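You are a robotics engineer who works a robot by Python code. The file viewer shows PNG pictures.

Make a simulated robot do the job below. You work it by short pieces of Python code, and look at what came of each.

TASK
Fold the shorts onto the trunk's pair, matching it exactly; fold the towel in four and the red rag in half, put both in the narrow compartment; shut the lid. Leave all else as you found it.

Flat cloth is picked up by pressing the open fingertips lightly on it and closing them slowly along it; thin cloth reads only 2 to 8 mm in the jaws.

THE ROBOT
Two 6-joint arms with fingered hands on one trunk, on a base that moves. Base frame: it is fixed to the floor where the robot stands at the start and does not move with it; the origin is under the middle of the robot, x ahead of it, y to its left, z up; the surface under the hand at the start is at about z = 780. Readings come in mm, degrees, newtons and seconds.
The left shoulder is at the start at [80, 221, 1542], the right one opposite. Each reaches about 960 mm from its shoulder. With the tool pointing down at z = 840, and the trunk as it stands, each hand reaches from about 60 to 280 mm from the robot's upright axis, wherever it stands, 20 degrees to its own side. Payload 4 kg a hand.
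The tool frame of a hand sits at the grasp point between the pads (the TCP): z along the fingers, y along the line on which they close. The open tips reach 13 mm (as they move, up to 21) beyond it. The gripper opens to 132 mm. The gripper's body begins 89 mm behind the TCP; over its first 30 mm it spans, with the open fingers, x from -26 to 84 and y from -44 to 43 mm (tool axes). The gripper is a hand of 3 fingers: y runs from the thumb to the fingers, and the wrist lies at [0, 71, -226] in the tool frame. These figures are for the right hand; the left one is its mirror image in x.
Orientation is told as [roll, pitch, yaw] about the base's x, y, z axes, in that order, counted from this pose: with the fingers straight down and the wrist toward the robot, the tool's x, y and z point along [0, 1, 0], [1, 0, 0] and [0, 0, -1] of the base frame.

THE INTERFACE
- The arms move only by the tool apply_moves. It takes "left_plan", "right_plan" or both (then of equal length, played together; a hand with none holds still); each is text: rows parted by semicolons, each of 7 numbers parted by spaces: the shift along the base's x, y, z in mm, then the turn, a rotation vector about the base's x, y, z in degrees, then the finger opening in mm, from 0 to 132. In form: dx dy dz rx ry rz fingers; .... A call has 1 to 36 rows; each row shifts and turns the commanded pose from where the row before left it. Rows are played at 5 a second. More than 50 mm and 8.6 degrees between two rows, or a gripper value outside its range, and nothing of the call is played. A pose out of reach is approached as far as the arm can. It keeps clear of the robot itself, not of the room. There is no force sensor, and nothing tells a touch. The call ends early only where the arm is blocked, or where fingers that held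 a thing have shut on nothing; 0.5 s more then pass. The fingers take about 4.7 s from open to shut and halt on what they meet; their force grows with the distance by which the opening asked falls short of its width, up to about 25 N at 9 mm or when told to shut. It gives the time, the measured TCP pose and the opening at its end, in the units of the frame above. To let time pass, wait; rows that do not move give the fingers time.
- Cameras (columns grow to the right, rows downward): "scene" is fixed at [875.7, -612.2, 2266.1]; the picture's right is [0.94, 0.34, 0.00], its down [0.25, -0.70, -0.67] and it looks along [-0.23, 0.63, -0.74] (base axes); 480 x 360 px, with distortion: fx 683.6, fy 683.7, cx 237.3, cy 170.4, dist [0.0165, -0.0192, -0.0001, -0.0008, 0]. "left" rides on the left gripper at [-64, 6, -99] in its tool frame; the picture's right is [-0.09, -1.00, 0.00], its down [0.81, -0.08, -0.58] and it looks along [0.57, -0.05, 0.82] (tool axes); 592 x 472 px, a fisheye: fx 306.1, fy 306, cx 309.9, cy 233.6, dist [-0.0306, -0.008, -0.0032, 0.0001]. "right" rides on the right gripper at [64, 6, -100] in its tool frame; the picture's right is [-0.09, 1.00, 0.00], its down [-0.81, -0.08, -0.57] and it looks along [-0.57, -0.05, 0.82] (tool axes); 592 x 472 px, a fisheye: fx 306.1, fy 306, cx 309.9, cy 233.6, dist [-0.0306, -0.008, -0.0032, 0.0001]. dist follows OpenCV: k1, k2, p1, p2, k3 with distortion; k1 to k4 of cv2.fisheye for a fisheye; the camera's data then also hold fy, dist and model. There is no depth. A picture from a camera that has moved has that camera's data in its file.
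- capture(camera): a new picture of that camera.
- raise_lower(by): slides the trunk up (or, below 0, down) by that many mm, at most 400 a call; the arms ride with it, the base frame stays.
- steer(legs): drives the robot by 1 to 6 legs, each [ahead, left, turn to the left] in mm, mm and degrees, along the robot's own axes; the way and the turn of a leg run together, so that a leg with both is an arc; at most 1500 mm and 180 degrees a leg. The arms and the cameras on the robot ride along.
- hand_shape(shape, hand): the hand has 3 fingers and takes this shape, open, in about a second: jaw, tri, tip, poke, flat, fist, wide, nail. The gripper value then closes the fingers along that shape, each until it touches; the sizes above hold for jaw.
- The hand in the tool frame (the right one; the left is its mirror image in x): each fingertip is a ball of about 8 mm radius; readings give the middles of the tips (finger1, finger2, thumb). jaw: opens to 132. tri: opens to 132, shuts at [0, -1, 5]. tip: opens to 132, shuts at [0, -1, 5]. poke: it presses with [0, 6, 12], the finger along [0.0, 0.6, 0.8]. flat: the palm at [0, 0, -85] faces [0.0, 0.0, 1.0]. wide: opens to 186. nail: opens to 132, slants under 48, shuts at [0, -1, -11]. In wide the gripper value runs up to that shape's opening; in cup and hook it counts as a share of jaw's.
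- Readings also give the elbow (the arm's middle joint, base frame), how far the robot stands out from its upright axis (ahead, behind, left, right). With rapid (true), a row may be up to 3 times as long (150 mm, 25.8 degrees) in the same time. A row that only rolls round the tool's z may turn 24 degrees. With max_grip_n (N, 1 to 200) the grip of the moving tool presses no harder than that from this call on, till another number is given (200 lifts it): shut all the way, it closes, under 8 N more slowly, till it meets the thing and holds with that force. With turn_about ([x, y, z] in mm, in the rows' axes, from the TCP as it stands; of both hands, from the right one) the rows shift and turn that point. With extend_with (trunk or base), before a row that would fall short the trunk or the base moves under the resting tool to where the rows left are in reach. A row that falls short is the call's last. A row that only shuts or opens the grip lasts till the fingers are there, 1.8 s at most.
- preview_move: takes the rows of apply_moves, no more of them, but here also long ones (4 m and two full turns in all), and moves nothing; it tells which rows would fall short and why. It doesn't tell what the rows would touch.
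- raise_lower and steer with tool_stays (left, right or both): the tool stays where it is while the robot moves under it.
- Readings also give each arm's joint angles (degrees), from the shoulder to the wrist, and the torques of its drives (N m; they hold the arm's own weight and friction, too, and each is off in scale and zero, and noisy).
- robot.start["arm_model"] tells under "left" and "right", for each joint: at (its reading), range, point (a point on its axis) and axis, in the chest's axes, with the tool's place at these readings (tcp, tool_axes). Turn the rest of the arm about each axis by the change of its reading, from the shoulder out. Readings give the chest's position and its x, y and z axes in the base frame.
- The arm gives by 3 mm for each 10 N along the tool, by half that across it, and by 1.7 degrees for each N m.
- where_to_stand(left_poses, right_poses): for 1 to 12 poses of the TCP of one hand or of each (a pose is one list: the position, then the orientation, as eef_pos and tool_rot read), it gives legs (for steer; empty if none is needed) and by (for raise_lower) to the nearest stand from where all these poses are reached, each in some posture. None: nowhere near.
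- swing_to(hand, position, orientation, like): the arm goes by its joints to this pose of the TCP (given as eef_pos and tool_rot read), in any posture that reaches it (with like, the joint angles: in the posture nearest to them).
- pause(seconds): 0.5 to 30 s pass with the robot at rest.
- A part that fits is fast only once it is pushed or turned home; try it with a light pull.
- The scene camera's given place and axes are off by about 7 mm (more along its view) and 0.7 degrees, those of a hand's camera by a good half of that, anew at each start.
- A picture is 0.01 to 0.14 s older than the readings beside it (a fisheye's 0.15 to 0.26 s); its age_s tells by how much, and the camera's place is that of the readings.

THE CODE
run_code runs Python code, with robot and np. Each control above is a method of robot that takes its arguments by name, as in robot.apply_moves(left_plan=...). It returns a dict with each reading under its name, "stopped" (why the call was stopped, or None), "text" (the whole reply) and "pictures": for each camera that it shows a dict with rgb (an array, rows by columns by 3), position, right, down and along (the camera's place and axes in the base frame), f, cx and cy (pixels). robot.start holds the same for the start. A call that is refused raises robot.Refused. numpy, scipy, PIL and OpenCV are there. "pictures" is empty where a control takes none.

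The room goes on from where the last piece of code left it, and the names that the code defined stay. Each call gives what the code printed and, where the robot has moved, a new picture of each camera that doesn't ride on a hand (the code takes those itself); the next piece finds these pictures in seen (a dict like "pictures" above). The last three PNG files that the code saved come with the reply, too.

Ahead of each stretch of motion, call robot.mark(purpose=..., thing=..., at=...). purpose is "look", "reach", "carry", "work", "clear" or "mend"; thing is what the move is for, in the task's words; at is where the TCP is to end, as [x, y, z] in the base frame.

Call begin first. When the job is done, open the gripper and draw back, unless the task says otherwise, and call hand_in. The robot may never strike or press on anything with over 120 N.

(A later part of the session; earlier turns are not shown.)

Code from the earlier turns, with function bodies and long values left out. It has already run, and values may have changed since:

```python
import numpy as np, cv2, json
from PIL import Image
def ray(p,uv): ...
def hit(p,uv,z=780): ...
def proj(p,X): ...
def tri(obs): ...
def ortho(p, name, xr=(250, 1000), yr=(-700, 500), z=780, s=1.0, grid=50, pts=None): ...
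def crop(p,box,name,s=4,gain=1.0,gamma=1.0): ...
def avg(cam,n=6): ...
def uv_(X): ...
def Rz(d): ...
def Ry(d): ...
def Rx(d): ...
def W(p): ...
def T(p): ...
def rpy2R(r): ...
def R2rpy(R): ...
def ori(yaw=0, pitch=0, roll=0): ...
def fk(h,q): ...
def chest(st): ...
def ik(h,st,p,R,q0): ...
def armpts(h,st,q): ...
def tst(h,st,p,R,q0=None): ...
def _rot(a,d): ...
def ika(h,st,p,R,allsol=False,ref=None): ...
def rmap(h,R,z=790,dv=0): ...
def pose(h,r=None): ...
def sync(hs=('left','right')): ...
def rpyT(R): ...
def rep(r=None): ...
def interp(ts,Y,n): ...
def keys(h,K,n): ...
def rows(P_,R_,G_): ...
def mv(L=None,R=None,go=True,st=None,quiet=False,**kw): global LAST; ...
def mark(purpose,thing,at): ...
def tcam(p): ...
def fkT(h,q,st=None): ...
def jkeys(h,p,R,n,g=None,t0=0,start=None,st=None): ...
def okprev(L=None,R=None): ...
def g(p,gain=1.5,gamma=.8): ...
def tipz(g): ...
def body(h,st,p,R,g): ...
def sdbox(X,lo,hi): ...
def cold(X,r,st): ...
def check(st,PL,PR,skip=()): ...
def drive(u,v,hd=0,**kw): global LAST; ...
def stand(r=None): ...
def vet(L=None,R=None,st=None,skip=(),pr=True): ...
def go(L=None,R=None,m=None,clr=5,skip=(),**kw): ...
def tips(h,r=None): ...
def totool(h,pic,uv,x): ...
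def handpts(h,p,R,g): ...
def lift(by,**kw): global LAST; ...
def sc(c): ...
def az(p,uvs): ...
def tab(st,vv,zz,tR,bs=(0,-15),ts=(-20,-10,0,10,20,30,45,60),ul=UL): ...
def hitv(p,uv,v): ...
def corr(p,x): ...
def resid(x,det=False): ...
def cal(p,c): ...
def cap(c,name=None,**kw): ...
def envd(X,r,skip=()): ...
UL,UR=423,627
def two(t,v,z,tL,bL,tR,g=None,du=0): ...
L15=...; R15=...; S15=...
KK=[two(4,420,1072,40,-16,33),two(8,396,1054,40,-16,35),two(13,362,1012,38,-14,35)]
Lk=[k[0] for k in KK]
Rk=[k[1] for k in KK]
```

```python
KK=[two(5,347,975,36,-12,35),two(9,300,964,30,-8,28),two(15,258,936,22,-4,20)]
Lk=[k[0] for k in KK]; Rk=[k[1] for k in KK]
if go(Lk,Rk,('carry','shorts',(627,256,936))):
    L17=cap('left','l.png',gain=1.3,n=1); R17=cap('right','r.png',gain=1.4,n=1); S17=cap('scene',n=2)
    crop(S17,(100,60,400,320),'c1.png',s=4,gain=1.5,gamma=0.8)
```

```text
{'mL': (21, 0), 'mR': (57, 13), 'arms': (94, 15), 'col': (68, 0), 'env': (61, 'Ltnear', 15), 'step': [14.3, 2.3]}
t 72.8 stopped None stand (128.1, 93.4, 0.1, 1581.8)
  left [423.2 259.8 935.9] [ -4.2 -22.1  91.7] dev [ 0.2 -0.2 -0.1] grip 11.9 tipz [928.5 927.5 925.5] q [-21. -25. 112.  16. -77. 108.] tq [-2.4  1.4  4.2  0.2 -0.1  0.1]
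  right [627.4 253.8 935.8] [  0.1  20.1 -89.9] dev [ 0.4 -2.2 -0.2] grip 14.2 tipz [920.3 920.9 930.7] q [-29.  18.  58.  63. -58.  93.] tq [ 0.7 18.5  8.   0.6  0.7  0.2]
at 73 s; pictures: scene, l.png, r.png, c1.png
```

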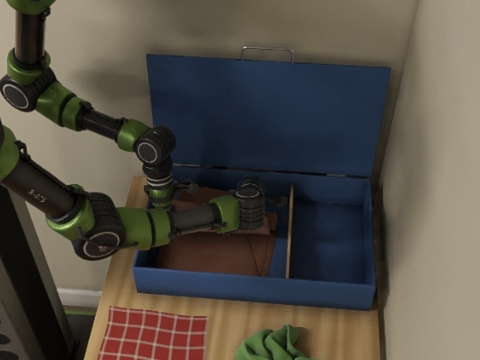

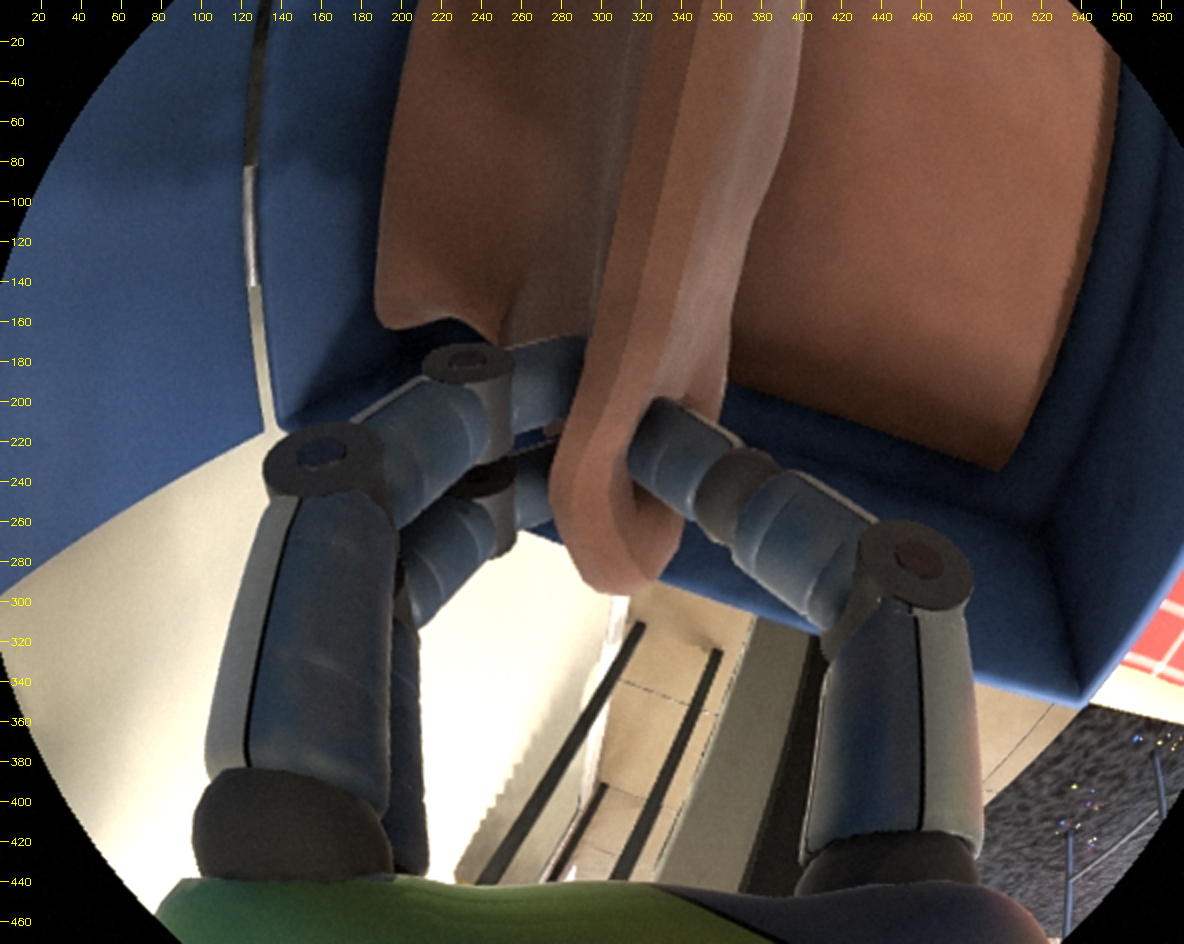

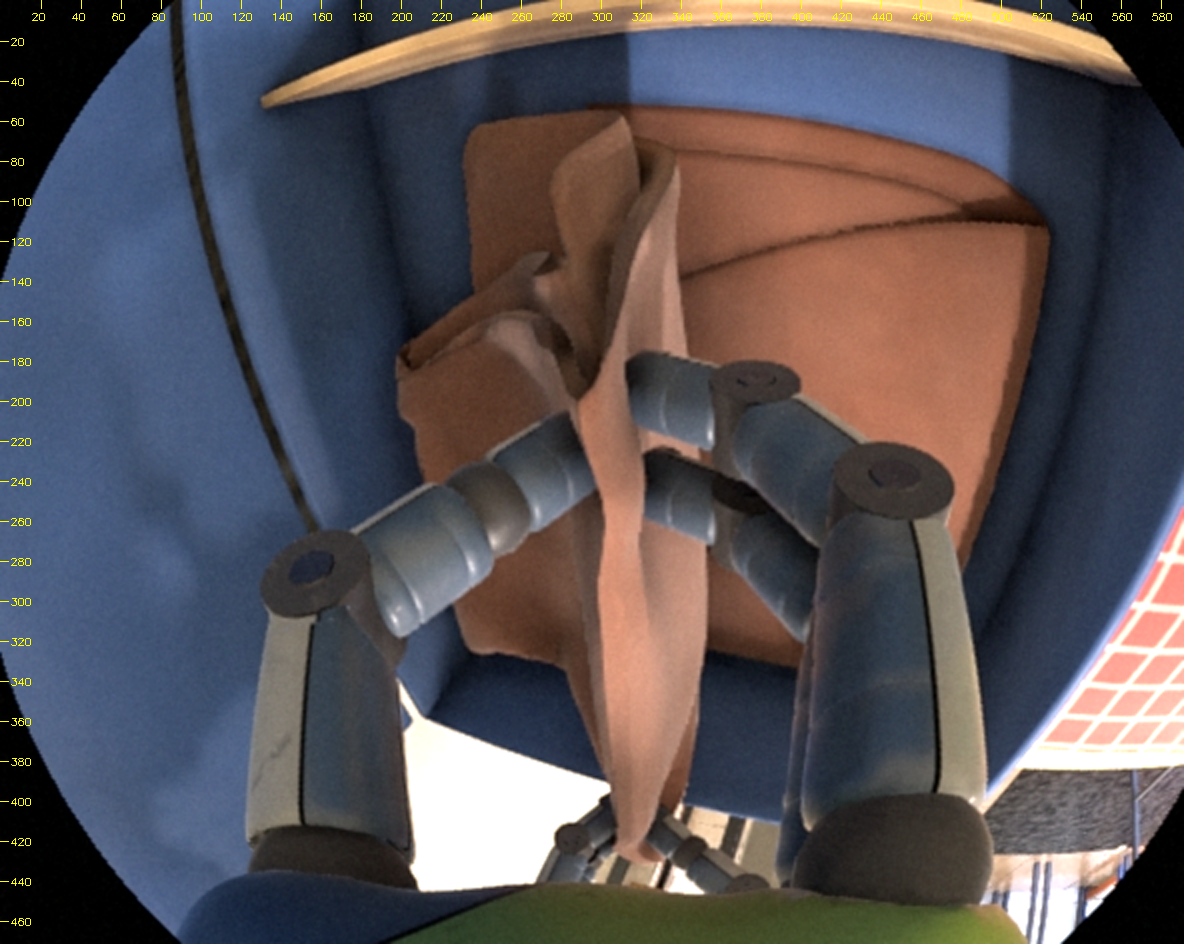

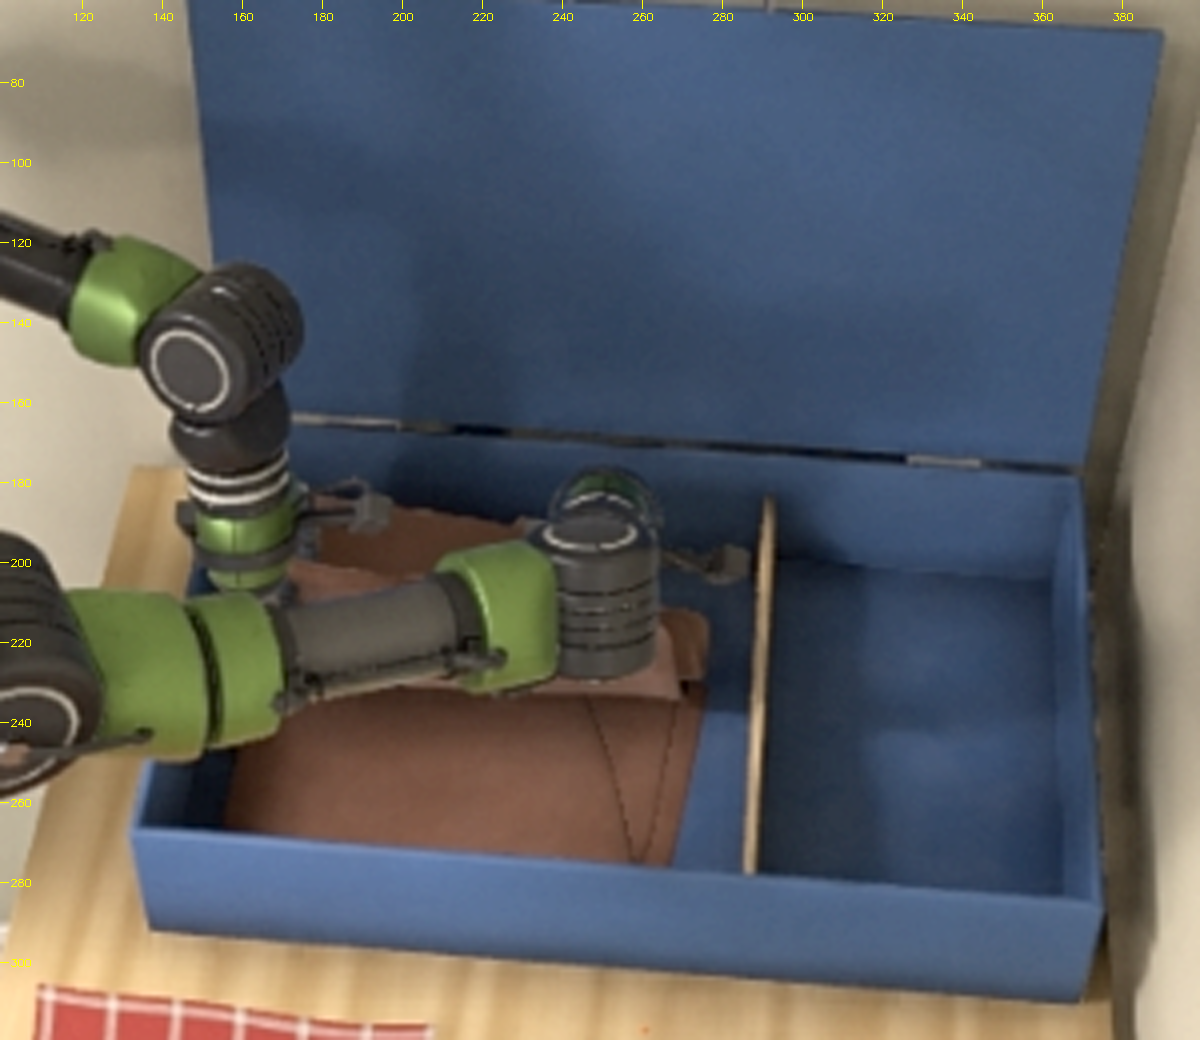

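```python
L17=cap('left',n=4); R17=cap('right',n=4); S17=cap('scene',n=4)
crop(L17,(150,0,330,220),'c1.png',s=5,gain=2.6)
crop(R17,(170,40,360,350),'c2.png',s=3.6,gain=2.6)
crop(S17,(150,160,300,250),'c3.png',s=8,gain=2.2)
print(tri([(L17,(192,162)),(R17,(236,324))]),tri([(R17,(200,180)),(S17,(232,190))]), hit(R17,[(236,63),(236,140)],790).round(0))
```

```text
(array([392.1, 407.1, 846.3]), [0.9, 0.9]) (array([558.1, 461.2, 775.5]), [1.3, 1.3]) [[690. 369. 790.]
 [613. 383. 790.]]
at 73 s; pictures: c1.png, c2.png, c3.png
```

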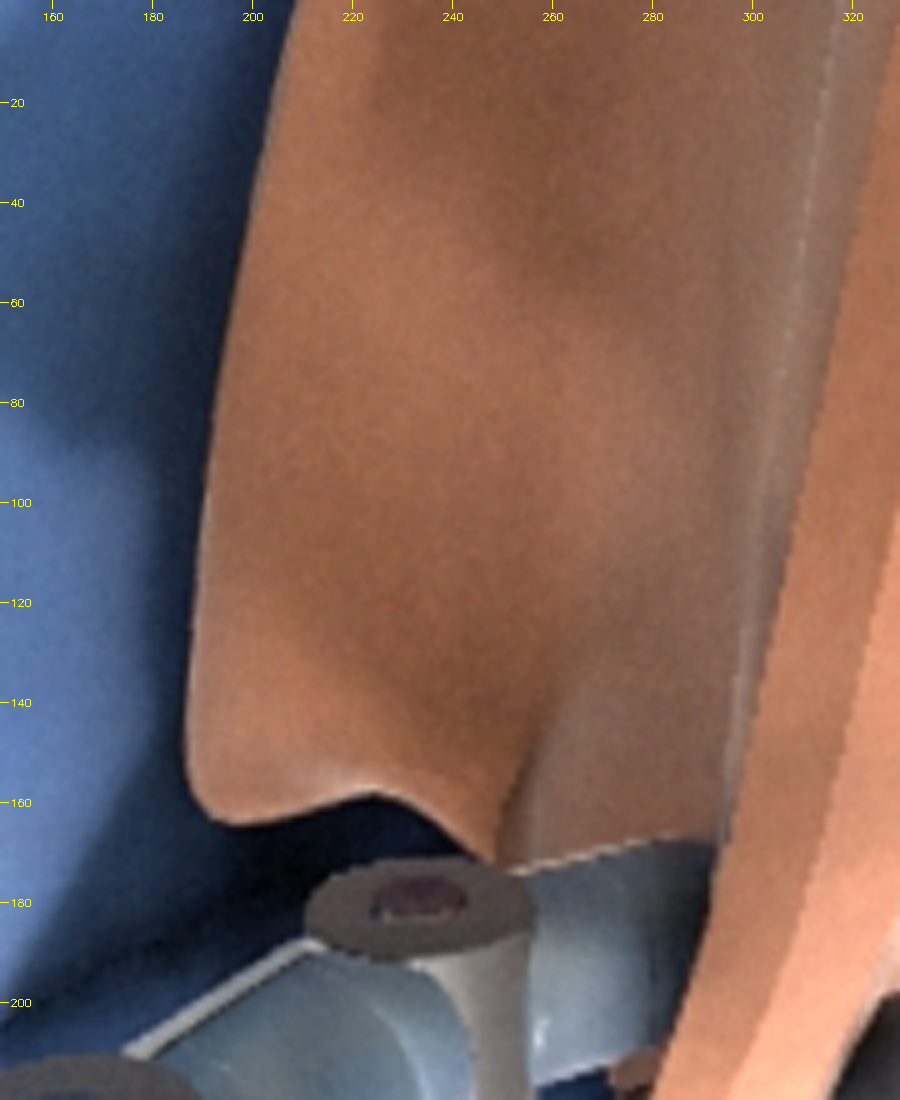

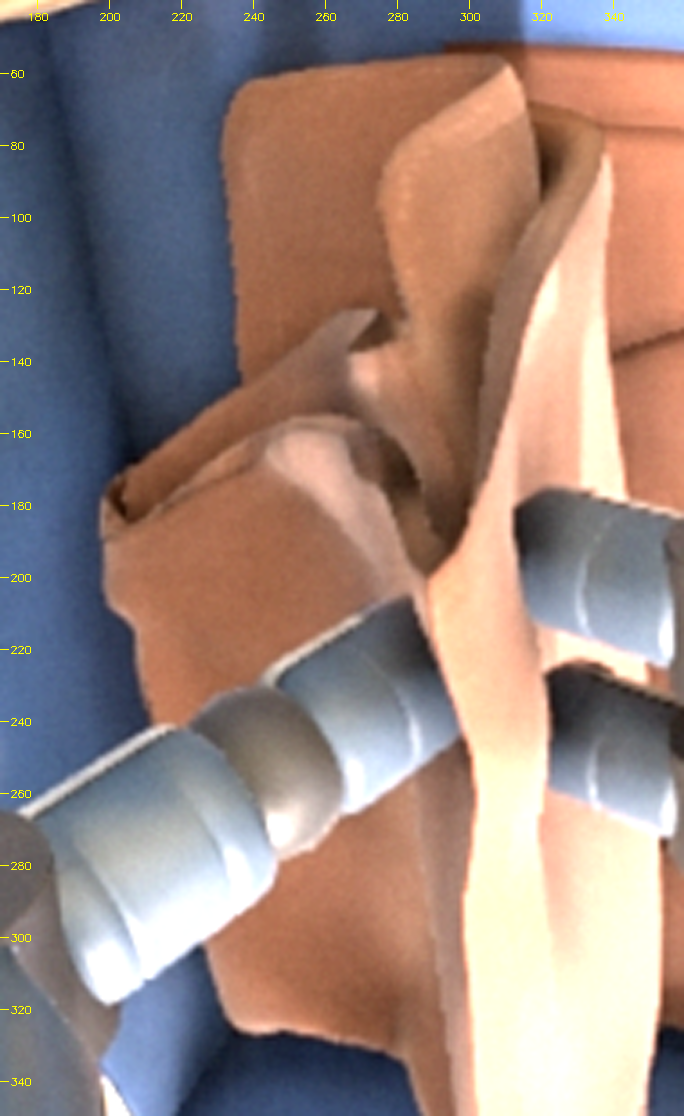

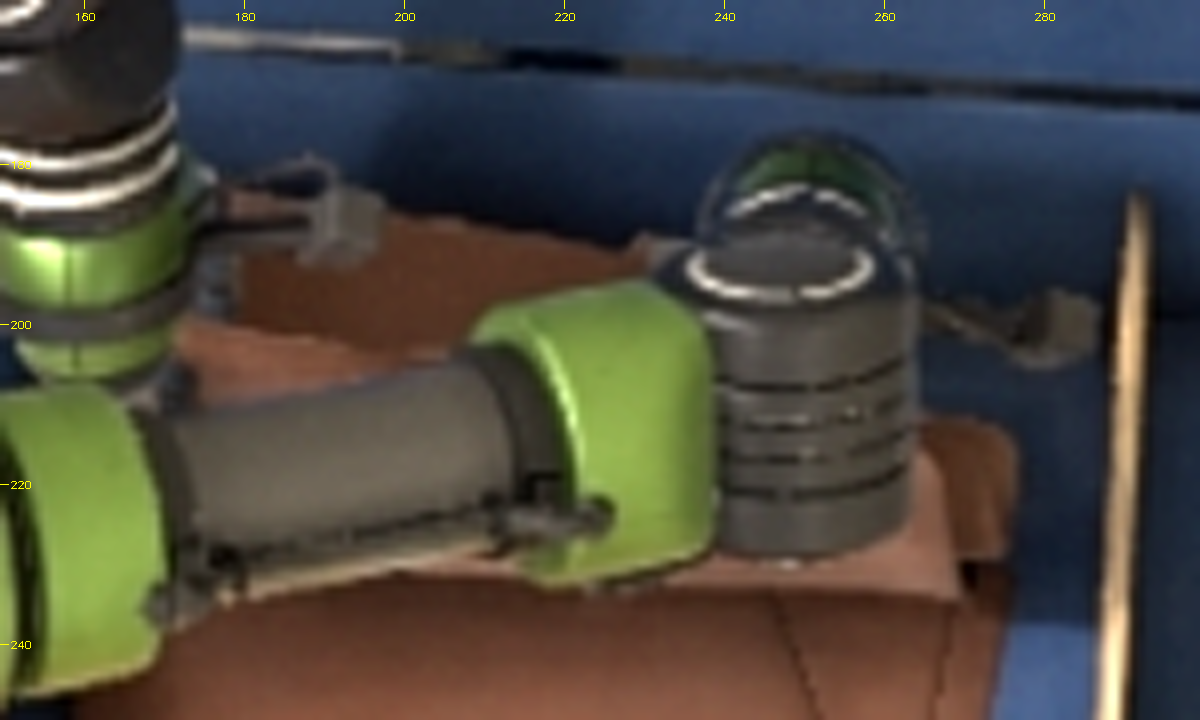

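```python
print('legA end',tri([(R17,(236,64)),(S17,(275,213.5))]))
print('legA bend',tri([(R17,(310,57)),(S17,(275.5,229))]))
print('legB bend',tri([(R17,(337,80)),(S17,(269.5,234))]))
print('waist far top',tri([(R17,(200,182)),(S17,(236,191))]))
print('L pts',[tri([(L17,a),(R17,b)]) for a,b in [((192,162),(236,324)),((225,157),(262,328)),((248,172),(282,334))]])
for z in (800,820,840): print(z,hit(L17,[(208,0),(192,80),(187,145)],z).round(0).tolist(),hit(S17,[(180,184),(200,186.5),(227,190)],z).round(0).tolist(),hit(R17,[(200,185),(207,215),(212,235)],z).round(0).tolist())
```

```text
legA end (array([688.2, 344.4, 826.8]), [1.2, 1.2])
legA bend (array([689.7, 277.1, 845.9]), [1.4, 1.4])
legB bend (array([674.3, 261.3, 844. ]), [2.1, 2.1])
waist far top (array([572.5, 431. , 807.1]), [1.5, 1.5])
L pts [(array([392.1, 407.1, 846.3]), [0.9, 0.9]), (array([404.7, 365.6, 849.4]), [0.7, 0.7]), (array([394.8, 344.5, 844.5]), [2.2, 2.2])]
800 [[549.0, 440.0, 800.0], [461.0, 451.0, 800.0], [389.0, 457.0, 800.0]] [[409.0, 451.0, 800.0], [468.0, 447.0, 800.0], [546.0, 440.0, 800.0]] [[565.0, 437.0, 800.0], [525.0, 440.0, 800.0], [496.0, 442.0, 800.0]]
820 [[543.0, 422.0, 820.0], [463.0, 432.0, 820.0], [397.0, 437.0, 820.0]] [[413.0, 434.0, 820.0], [471.0, 430.0, 820.0], [548.0, 423.0, 820.0]] [[576.0, 417.0, 820.0], [540.0, 420.0, 820.0], [513.0, 422.0, 820.0]]
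840 [[537.0, 404.0, 840.0], [465.0, 413.0, 840.0], [405.0, 418.0, 840.0]] [[417.0, 417.0, 840.0], [474.0, 412.0, 840.0], [550.0, 406.0, 840.0]] [[587.0, 397.0, 840.0], [555.0, 399.0, 840.0], [530.0, 401.0, 840.0]]
at 73 s; pictures: none, as the robot has not moved
```

```python
KK=[two(6,205,912,10,0,8),two(15,150,885,0,0,0)]
Lk=[k[0] for k in KK]; Rk=[k[1] for k in KK]
if go(Lk,Rk,('carry','shorts',(627,148,885))):
    L18=cap('left','l.png',gain=1.5,n=2); R18=cap('right','r.png',gain=1.5,n=2); S18=cap('scene',n=2)
    crop(S18,(120,140,320,300),'c1.png',s=6,gain=1.8,gamma=0.9)
```

```text
{'mL': (35, 0), 'mR': (53, 10), 'arms': (88, 6), 'col': (73, 4), 'env': (19, 'Rtfront', 15), 'step': [12.9, 2.9]}
t 76.3 stopped None stand (128.0, 93.4, 0.1, 1581.8)
  left [423.2 151.9 885.1] [-0.1 -0.1 90. ] dev [ 0.2 -0.1  0.1] grip 11.9 tipz [873.8 873.3 877.7] q [-24. -20.  99.  40. -66. 100.] tq [-2.   2.7  3.4  0.7 -0.2  0.1]
  right [627.2 146.3 885. ] [  0.2   0.1 -89.9] dev [ 0.2 -1.7  0. ] grip 13.5 tipz [873.4 872.7 876.6] q [-26.  16.  60.  41. -62. 100.] tq [ 1.2 17.4  7.4  0.2  0.6  0.2]
at 76 s; pictures: scene, l.png, r.png, c1.png
```

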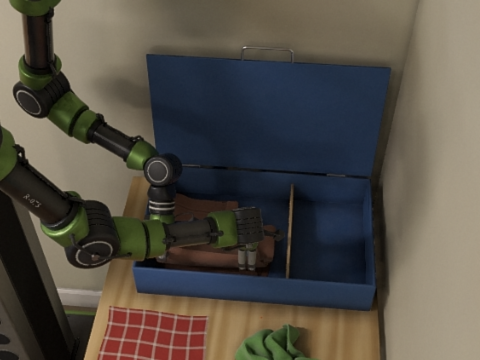

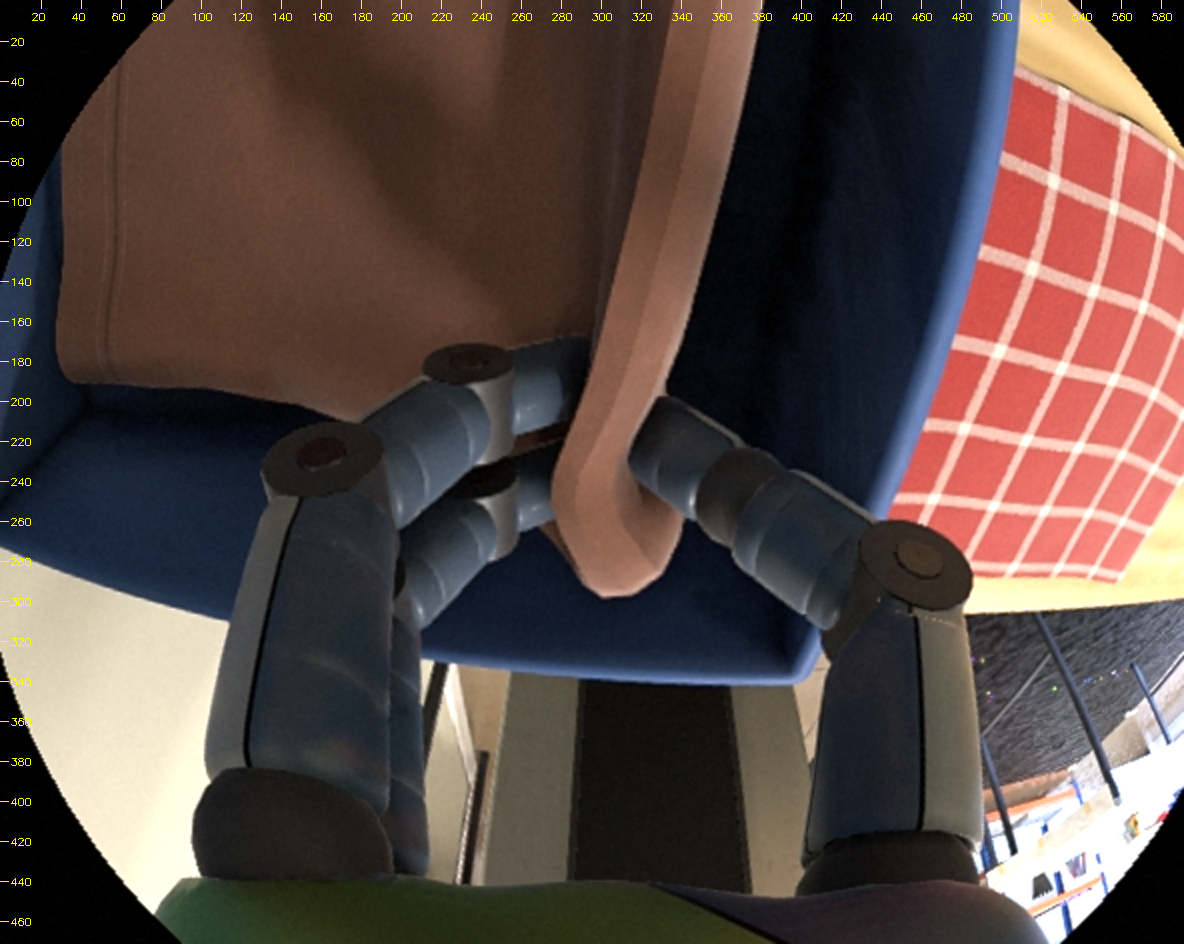

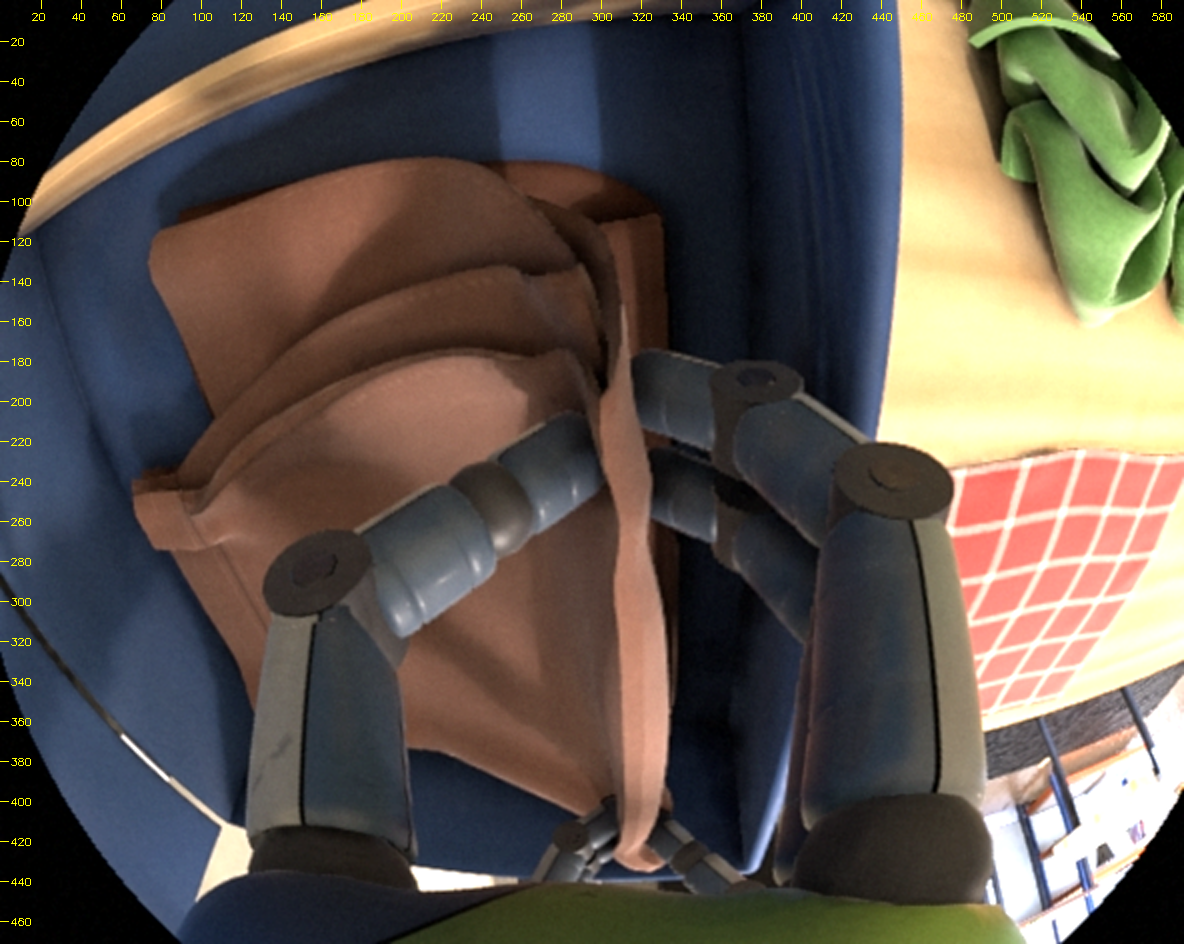

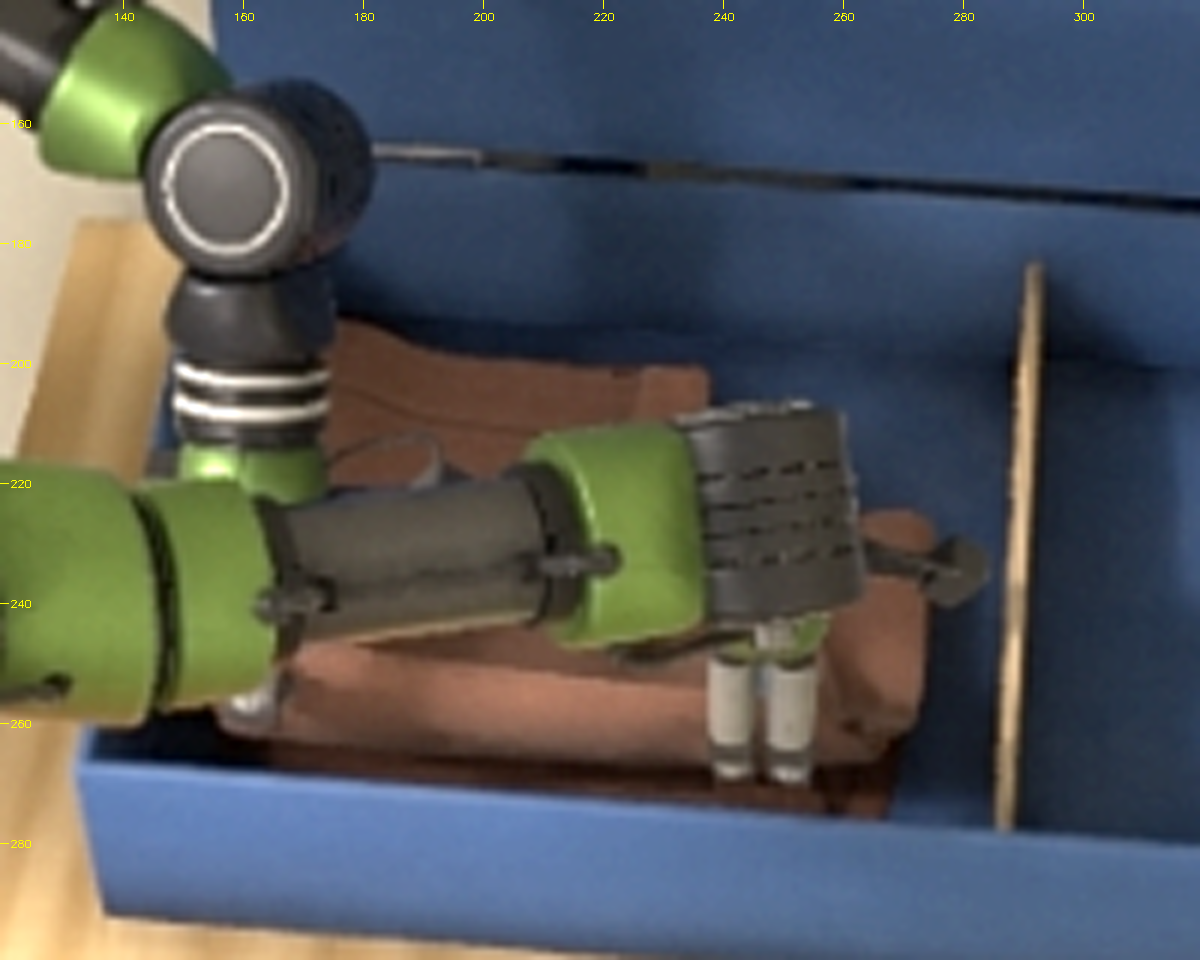

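```python
print('legA end',tri([(R18,(77,118)),(S18,(273.5,225.5))]),'waist far',tri([(R18,(66,242)),(S18,(237.5,201))]))
print('waist near',tri([(L18,(33,187)),(S18,(175,193))]))
crop(R18,(40,60,340,300),'c1.png',s=4.5,gain=2.4)
MOD=np.array([(387,405),(577,398),(577,360),(596,328),(674,327),(675,314),(693,314),(675,160),(657,131),(385,139)],float)
def omod(p,name=None,z=800,gain=1.6):
    im=ortho(g(p,gain,.8),None,xr=(330,760),yr=(60,450),z=z,s=1.8)
    cv2.polylines(im,[np.c_[(450-MOD[:,1])*1.8,(760-MOD[:,0])*1.8].round().astype(np.int32)],True,(0,255,0),1); return im
Image.fromarray(np.hstack([omod(L18),omod(R18)])).save('o1.png')
```

```text
legA end (array([685.4, 342.7, 776.5]), [0.4, 0.4]) waist far (array([579.3, 392.6, 809.3]), [1.9, 1.9])
waist near (array([403.3, 390.2, 828.2]), [3.1, 3.1])
at 76 s; pictures: c1.png, o1.png
```

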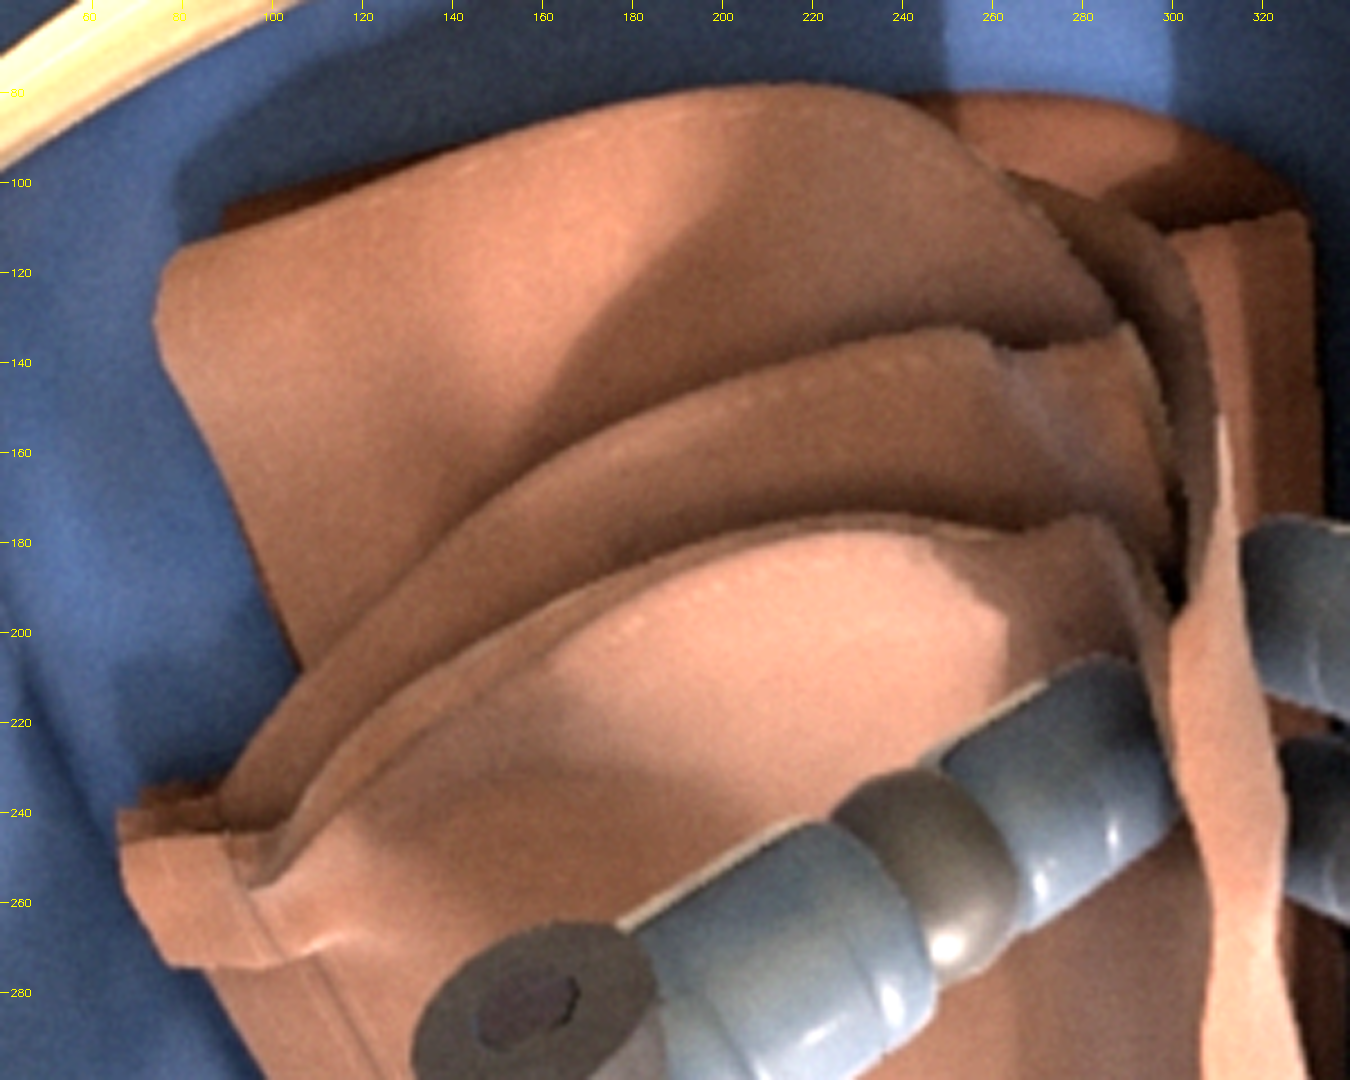

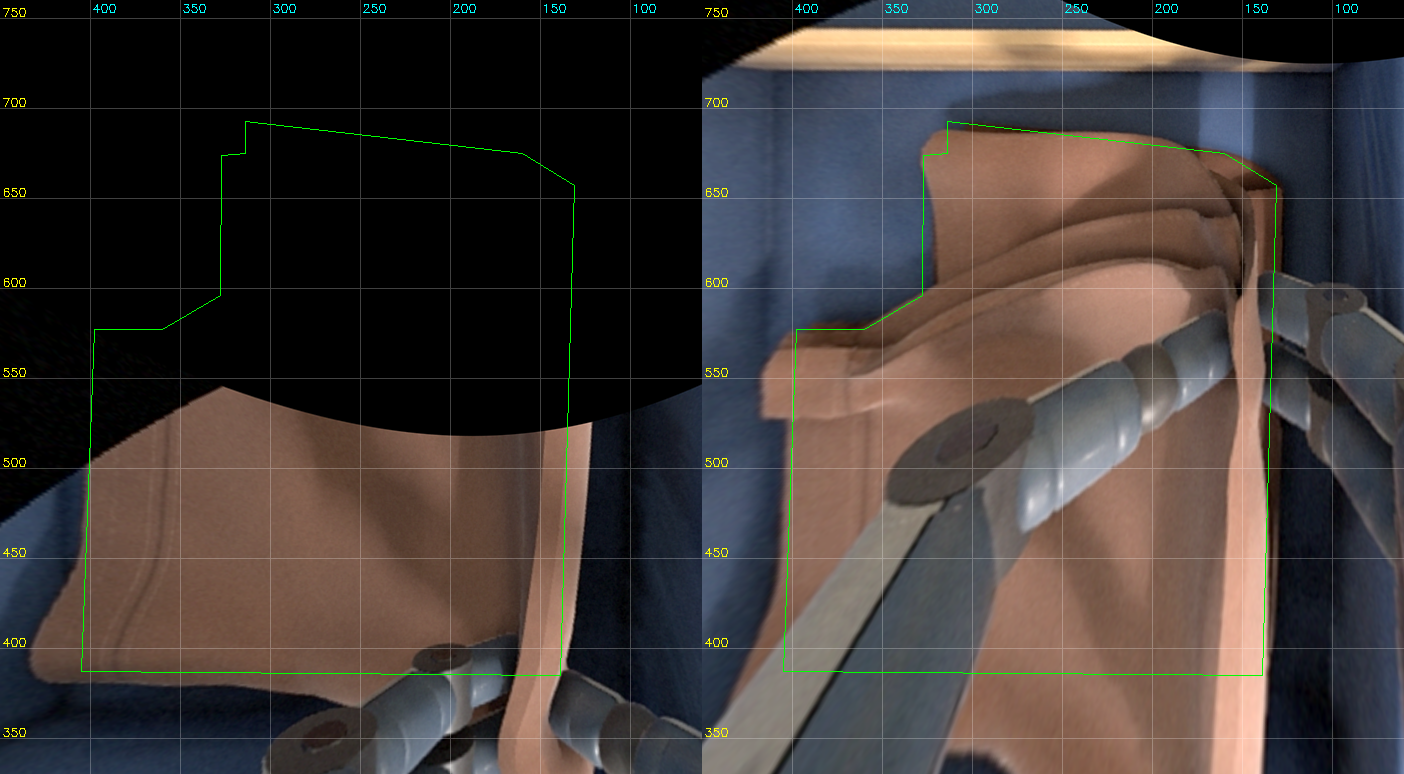

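```python
KK=[two(9,152,823,-6,0,-6)]
Lk=[k[0] for k in KK]; Rk=[k[1] for k in KK]
if go(Lk,Rk,('carry','shorts',(627,150,823)),clr=3):
    L19=cap('left','l.png',gain=1.8,n=2); R19=cap('right','r.png',gain=1.8,n=2); S19=cap('scene',n=2)
    crop(S19,(120,140,320,300),'c1.png',s=6,gain=1.8,gamma=0.9)
```

```text
{'mL': (46, 0), 'mR': (53, 0), 'arms': (89, 0), 'col': (72, 6), 'env': (7, 'Rtfront', 5), 'step': [10.3, 1.0]}
t 78.7 stopped None stand (128.0, 93.3, 0.1, 1582.0)
  left [424.1 152.6 824.9] [-0.2  6.  90. ] dev [ 1.1 -1.4  1.9] grip 12.2 tipz [811.3 812.  818.3] q [-18. -17.  84.  51. -62.  84.] tq [-0.7  0.8  1.2 -0.3 -0.7  0.3]
  right [627.4 148.7 826.1] [  0.2  -5.6 -89.9] dev [ 0.4 -1.3  3.1] grip 13.9 tipz [815.7 815.1 818.5] q [-28.  26.  34.  40. -50.  94.] tq [ 0.9 16.6  3.9 -0.2  1.4 -0.1]
at 79 s; pictures: scene, l.png, r.png, c1.png
```

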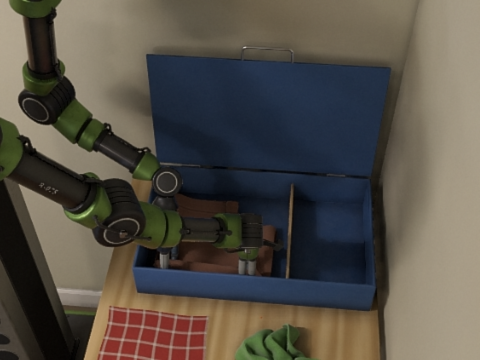

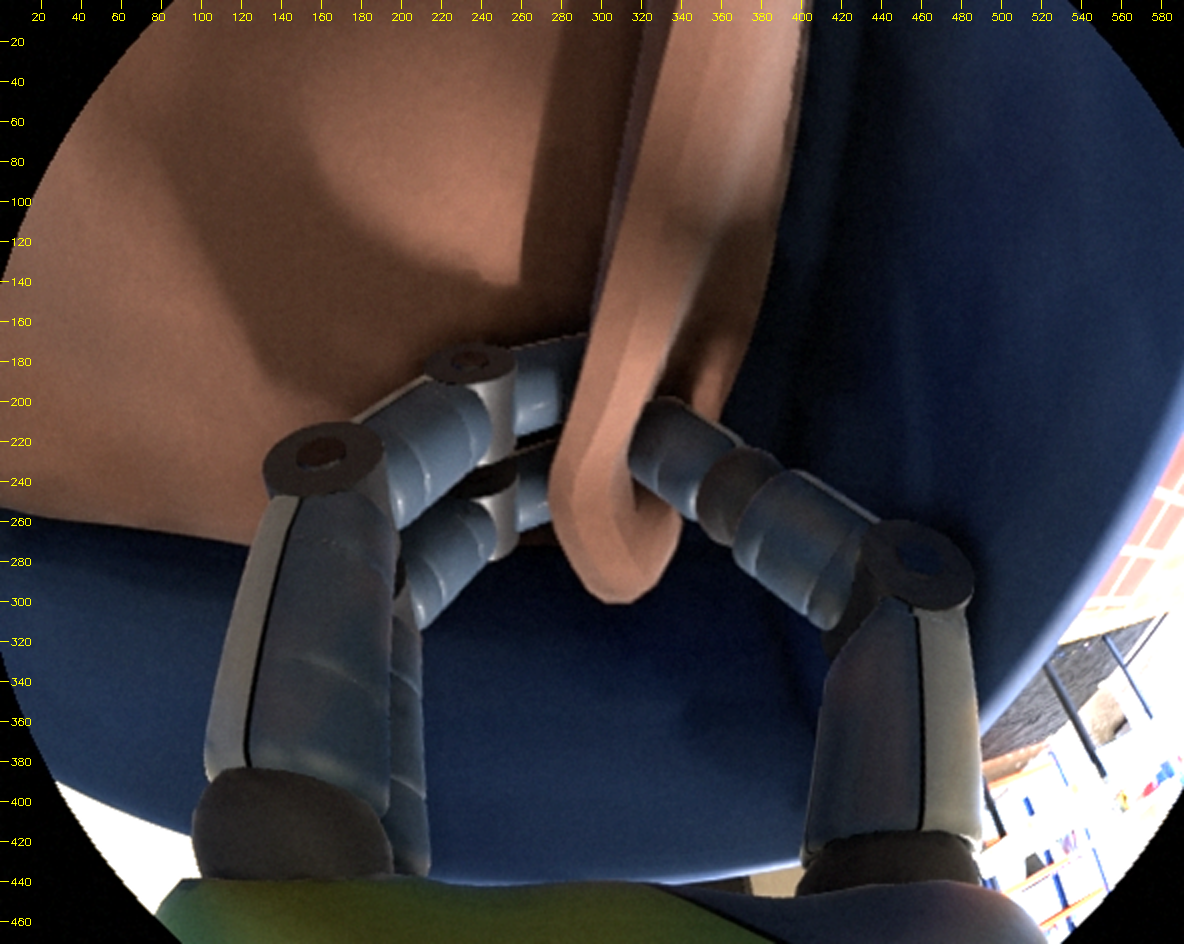

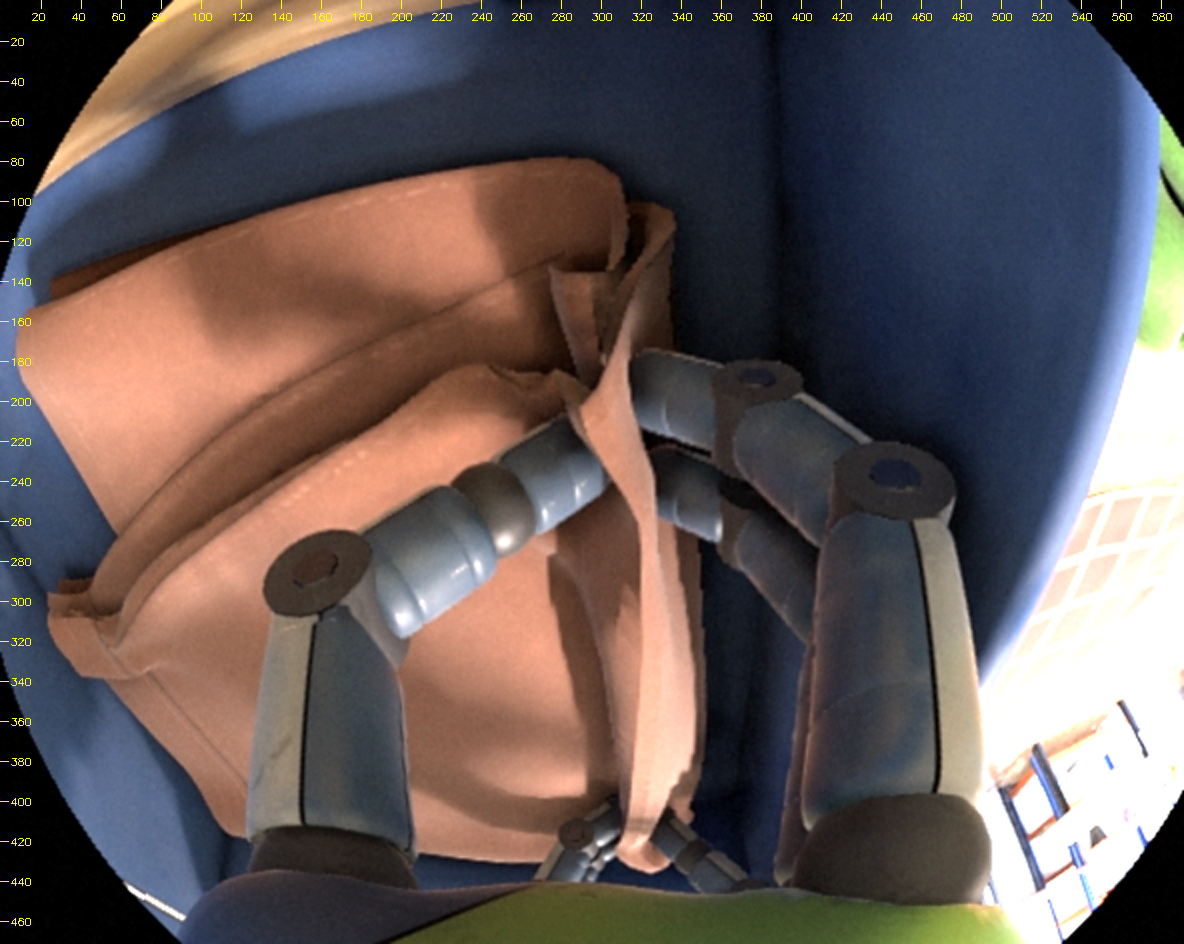

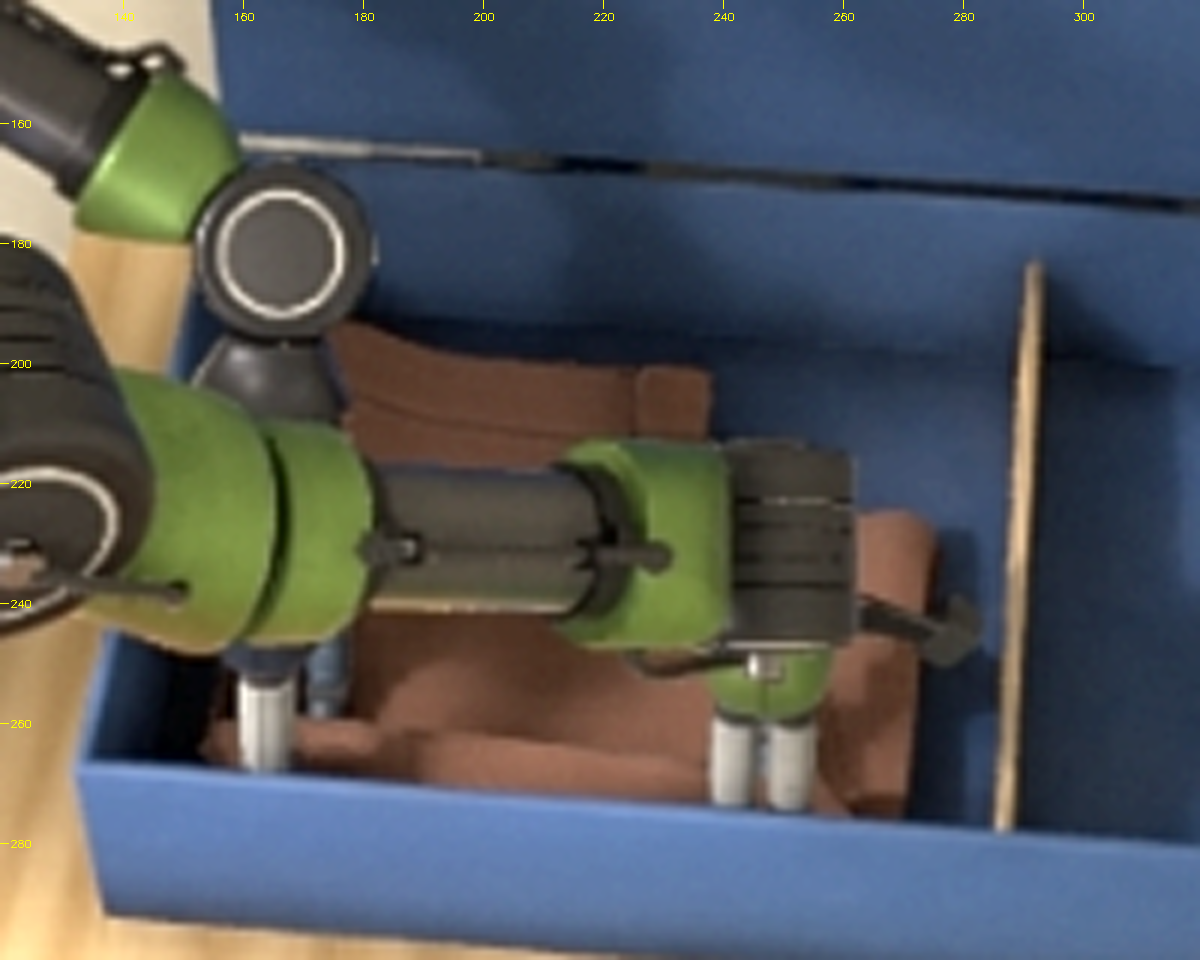

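```python
KK=[two(2,153,827,-6,0,-6,18),two(5,157,834,-6,0,-6,32),two(10,155,890,-3,0,-3,36),two(17,140,975,0,0,0,50)]
Lk=[k[0] for k in KK]; Rk=[k[1] for k in KK]
if go(Lk,Rk,('clear','shorts',(627,138,975)),clr=2):
    L20=cap('left','l.png',gain=1.6,n=3); R20=cap('right','r.png',gain=1.5,n=3); S20=cap('scene',n=2)
    Image.fromarray(np.hstack([omod(L20,z=806),omod(R20,z=806)])).save('o1.png')
```

```text
{'mL': (32, 17), 'mR': (39, 16), 'arms': (89, 0), 'col': (68, 6), 'env': (2, 'Rtfront', 6), 'step': [16.4, 0.8]}
t 83.3 stopped None stand (128.0, 93.4, 0.1, 1581.8)
  left [423.3 141.7 975.6] [-0.1 -0.1 90.1] dev [ 0.3 -0.3  0.6] grip 49.5 tipz [962.1 962.6 963.5] q [-26. -22. 115.  36. -76. 112.] tq [-2.4  3.1  4.4  0.3  0.1 -0.1]
  right [627.2 136.1 974.3] [ -0.2  -0.1 -89.8] dev [ 0.2 -1.9 -0.7] grip 49.2 tipz [960.2 961.3 962.1] q [-24.  12.  80.  37. -77. 111.] tq [-0.  16.9  7.1  0.4  0.7  0.2]
at 83 s; pictures: scene, l.png, r.png, o1.png
```

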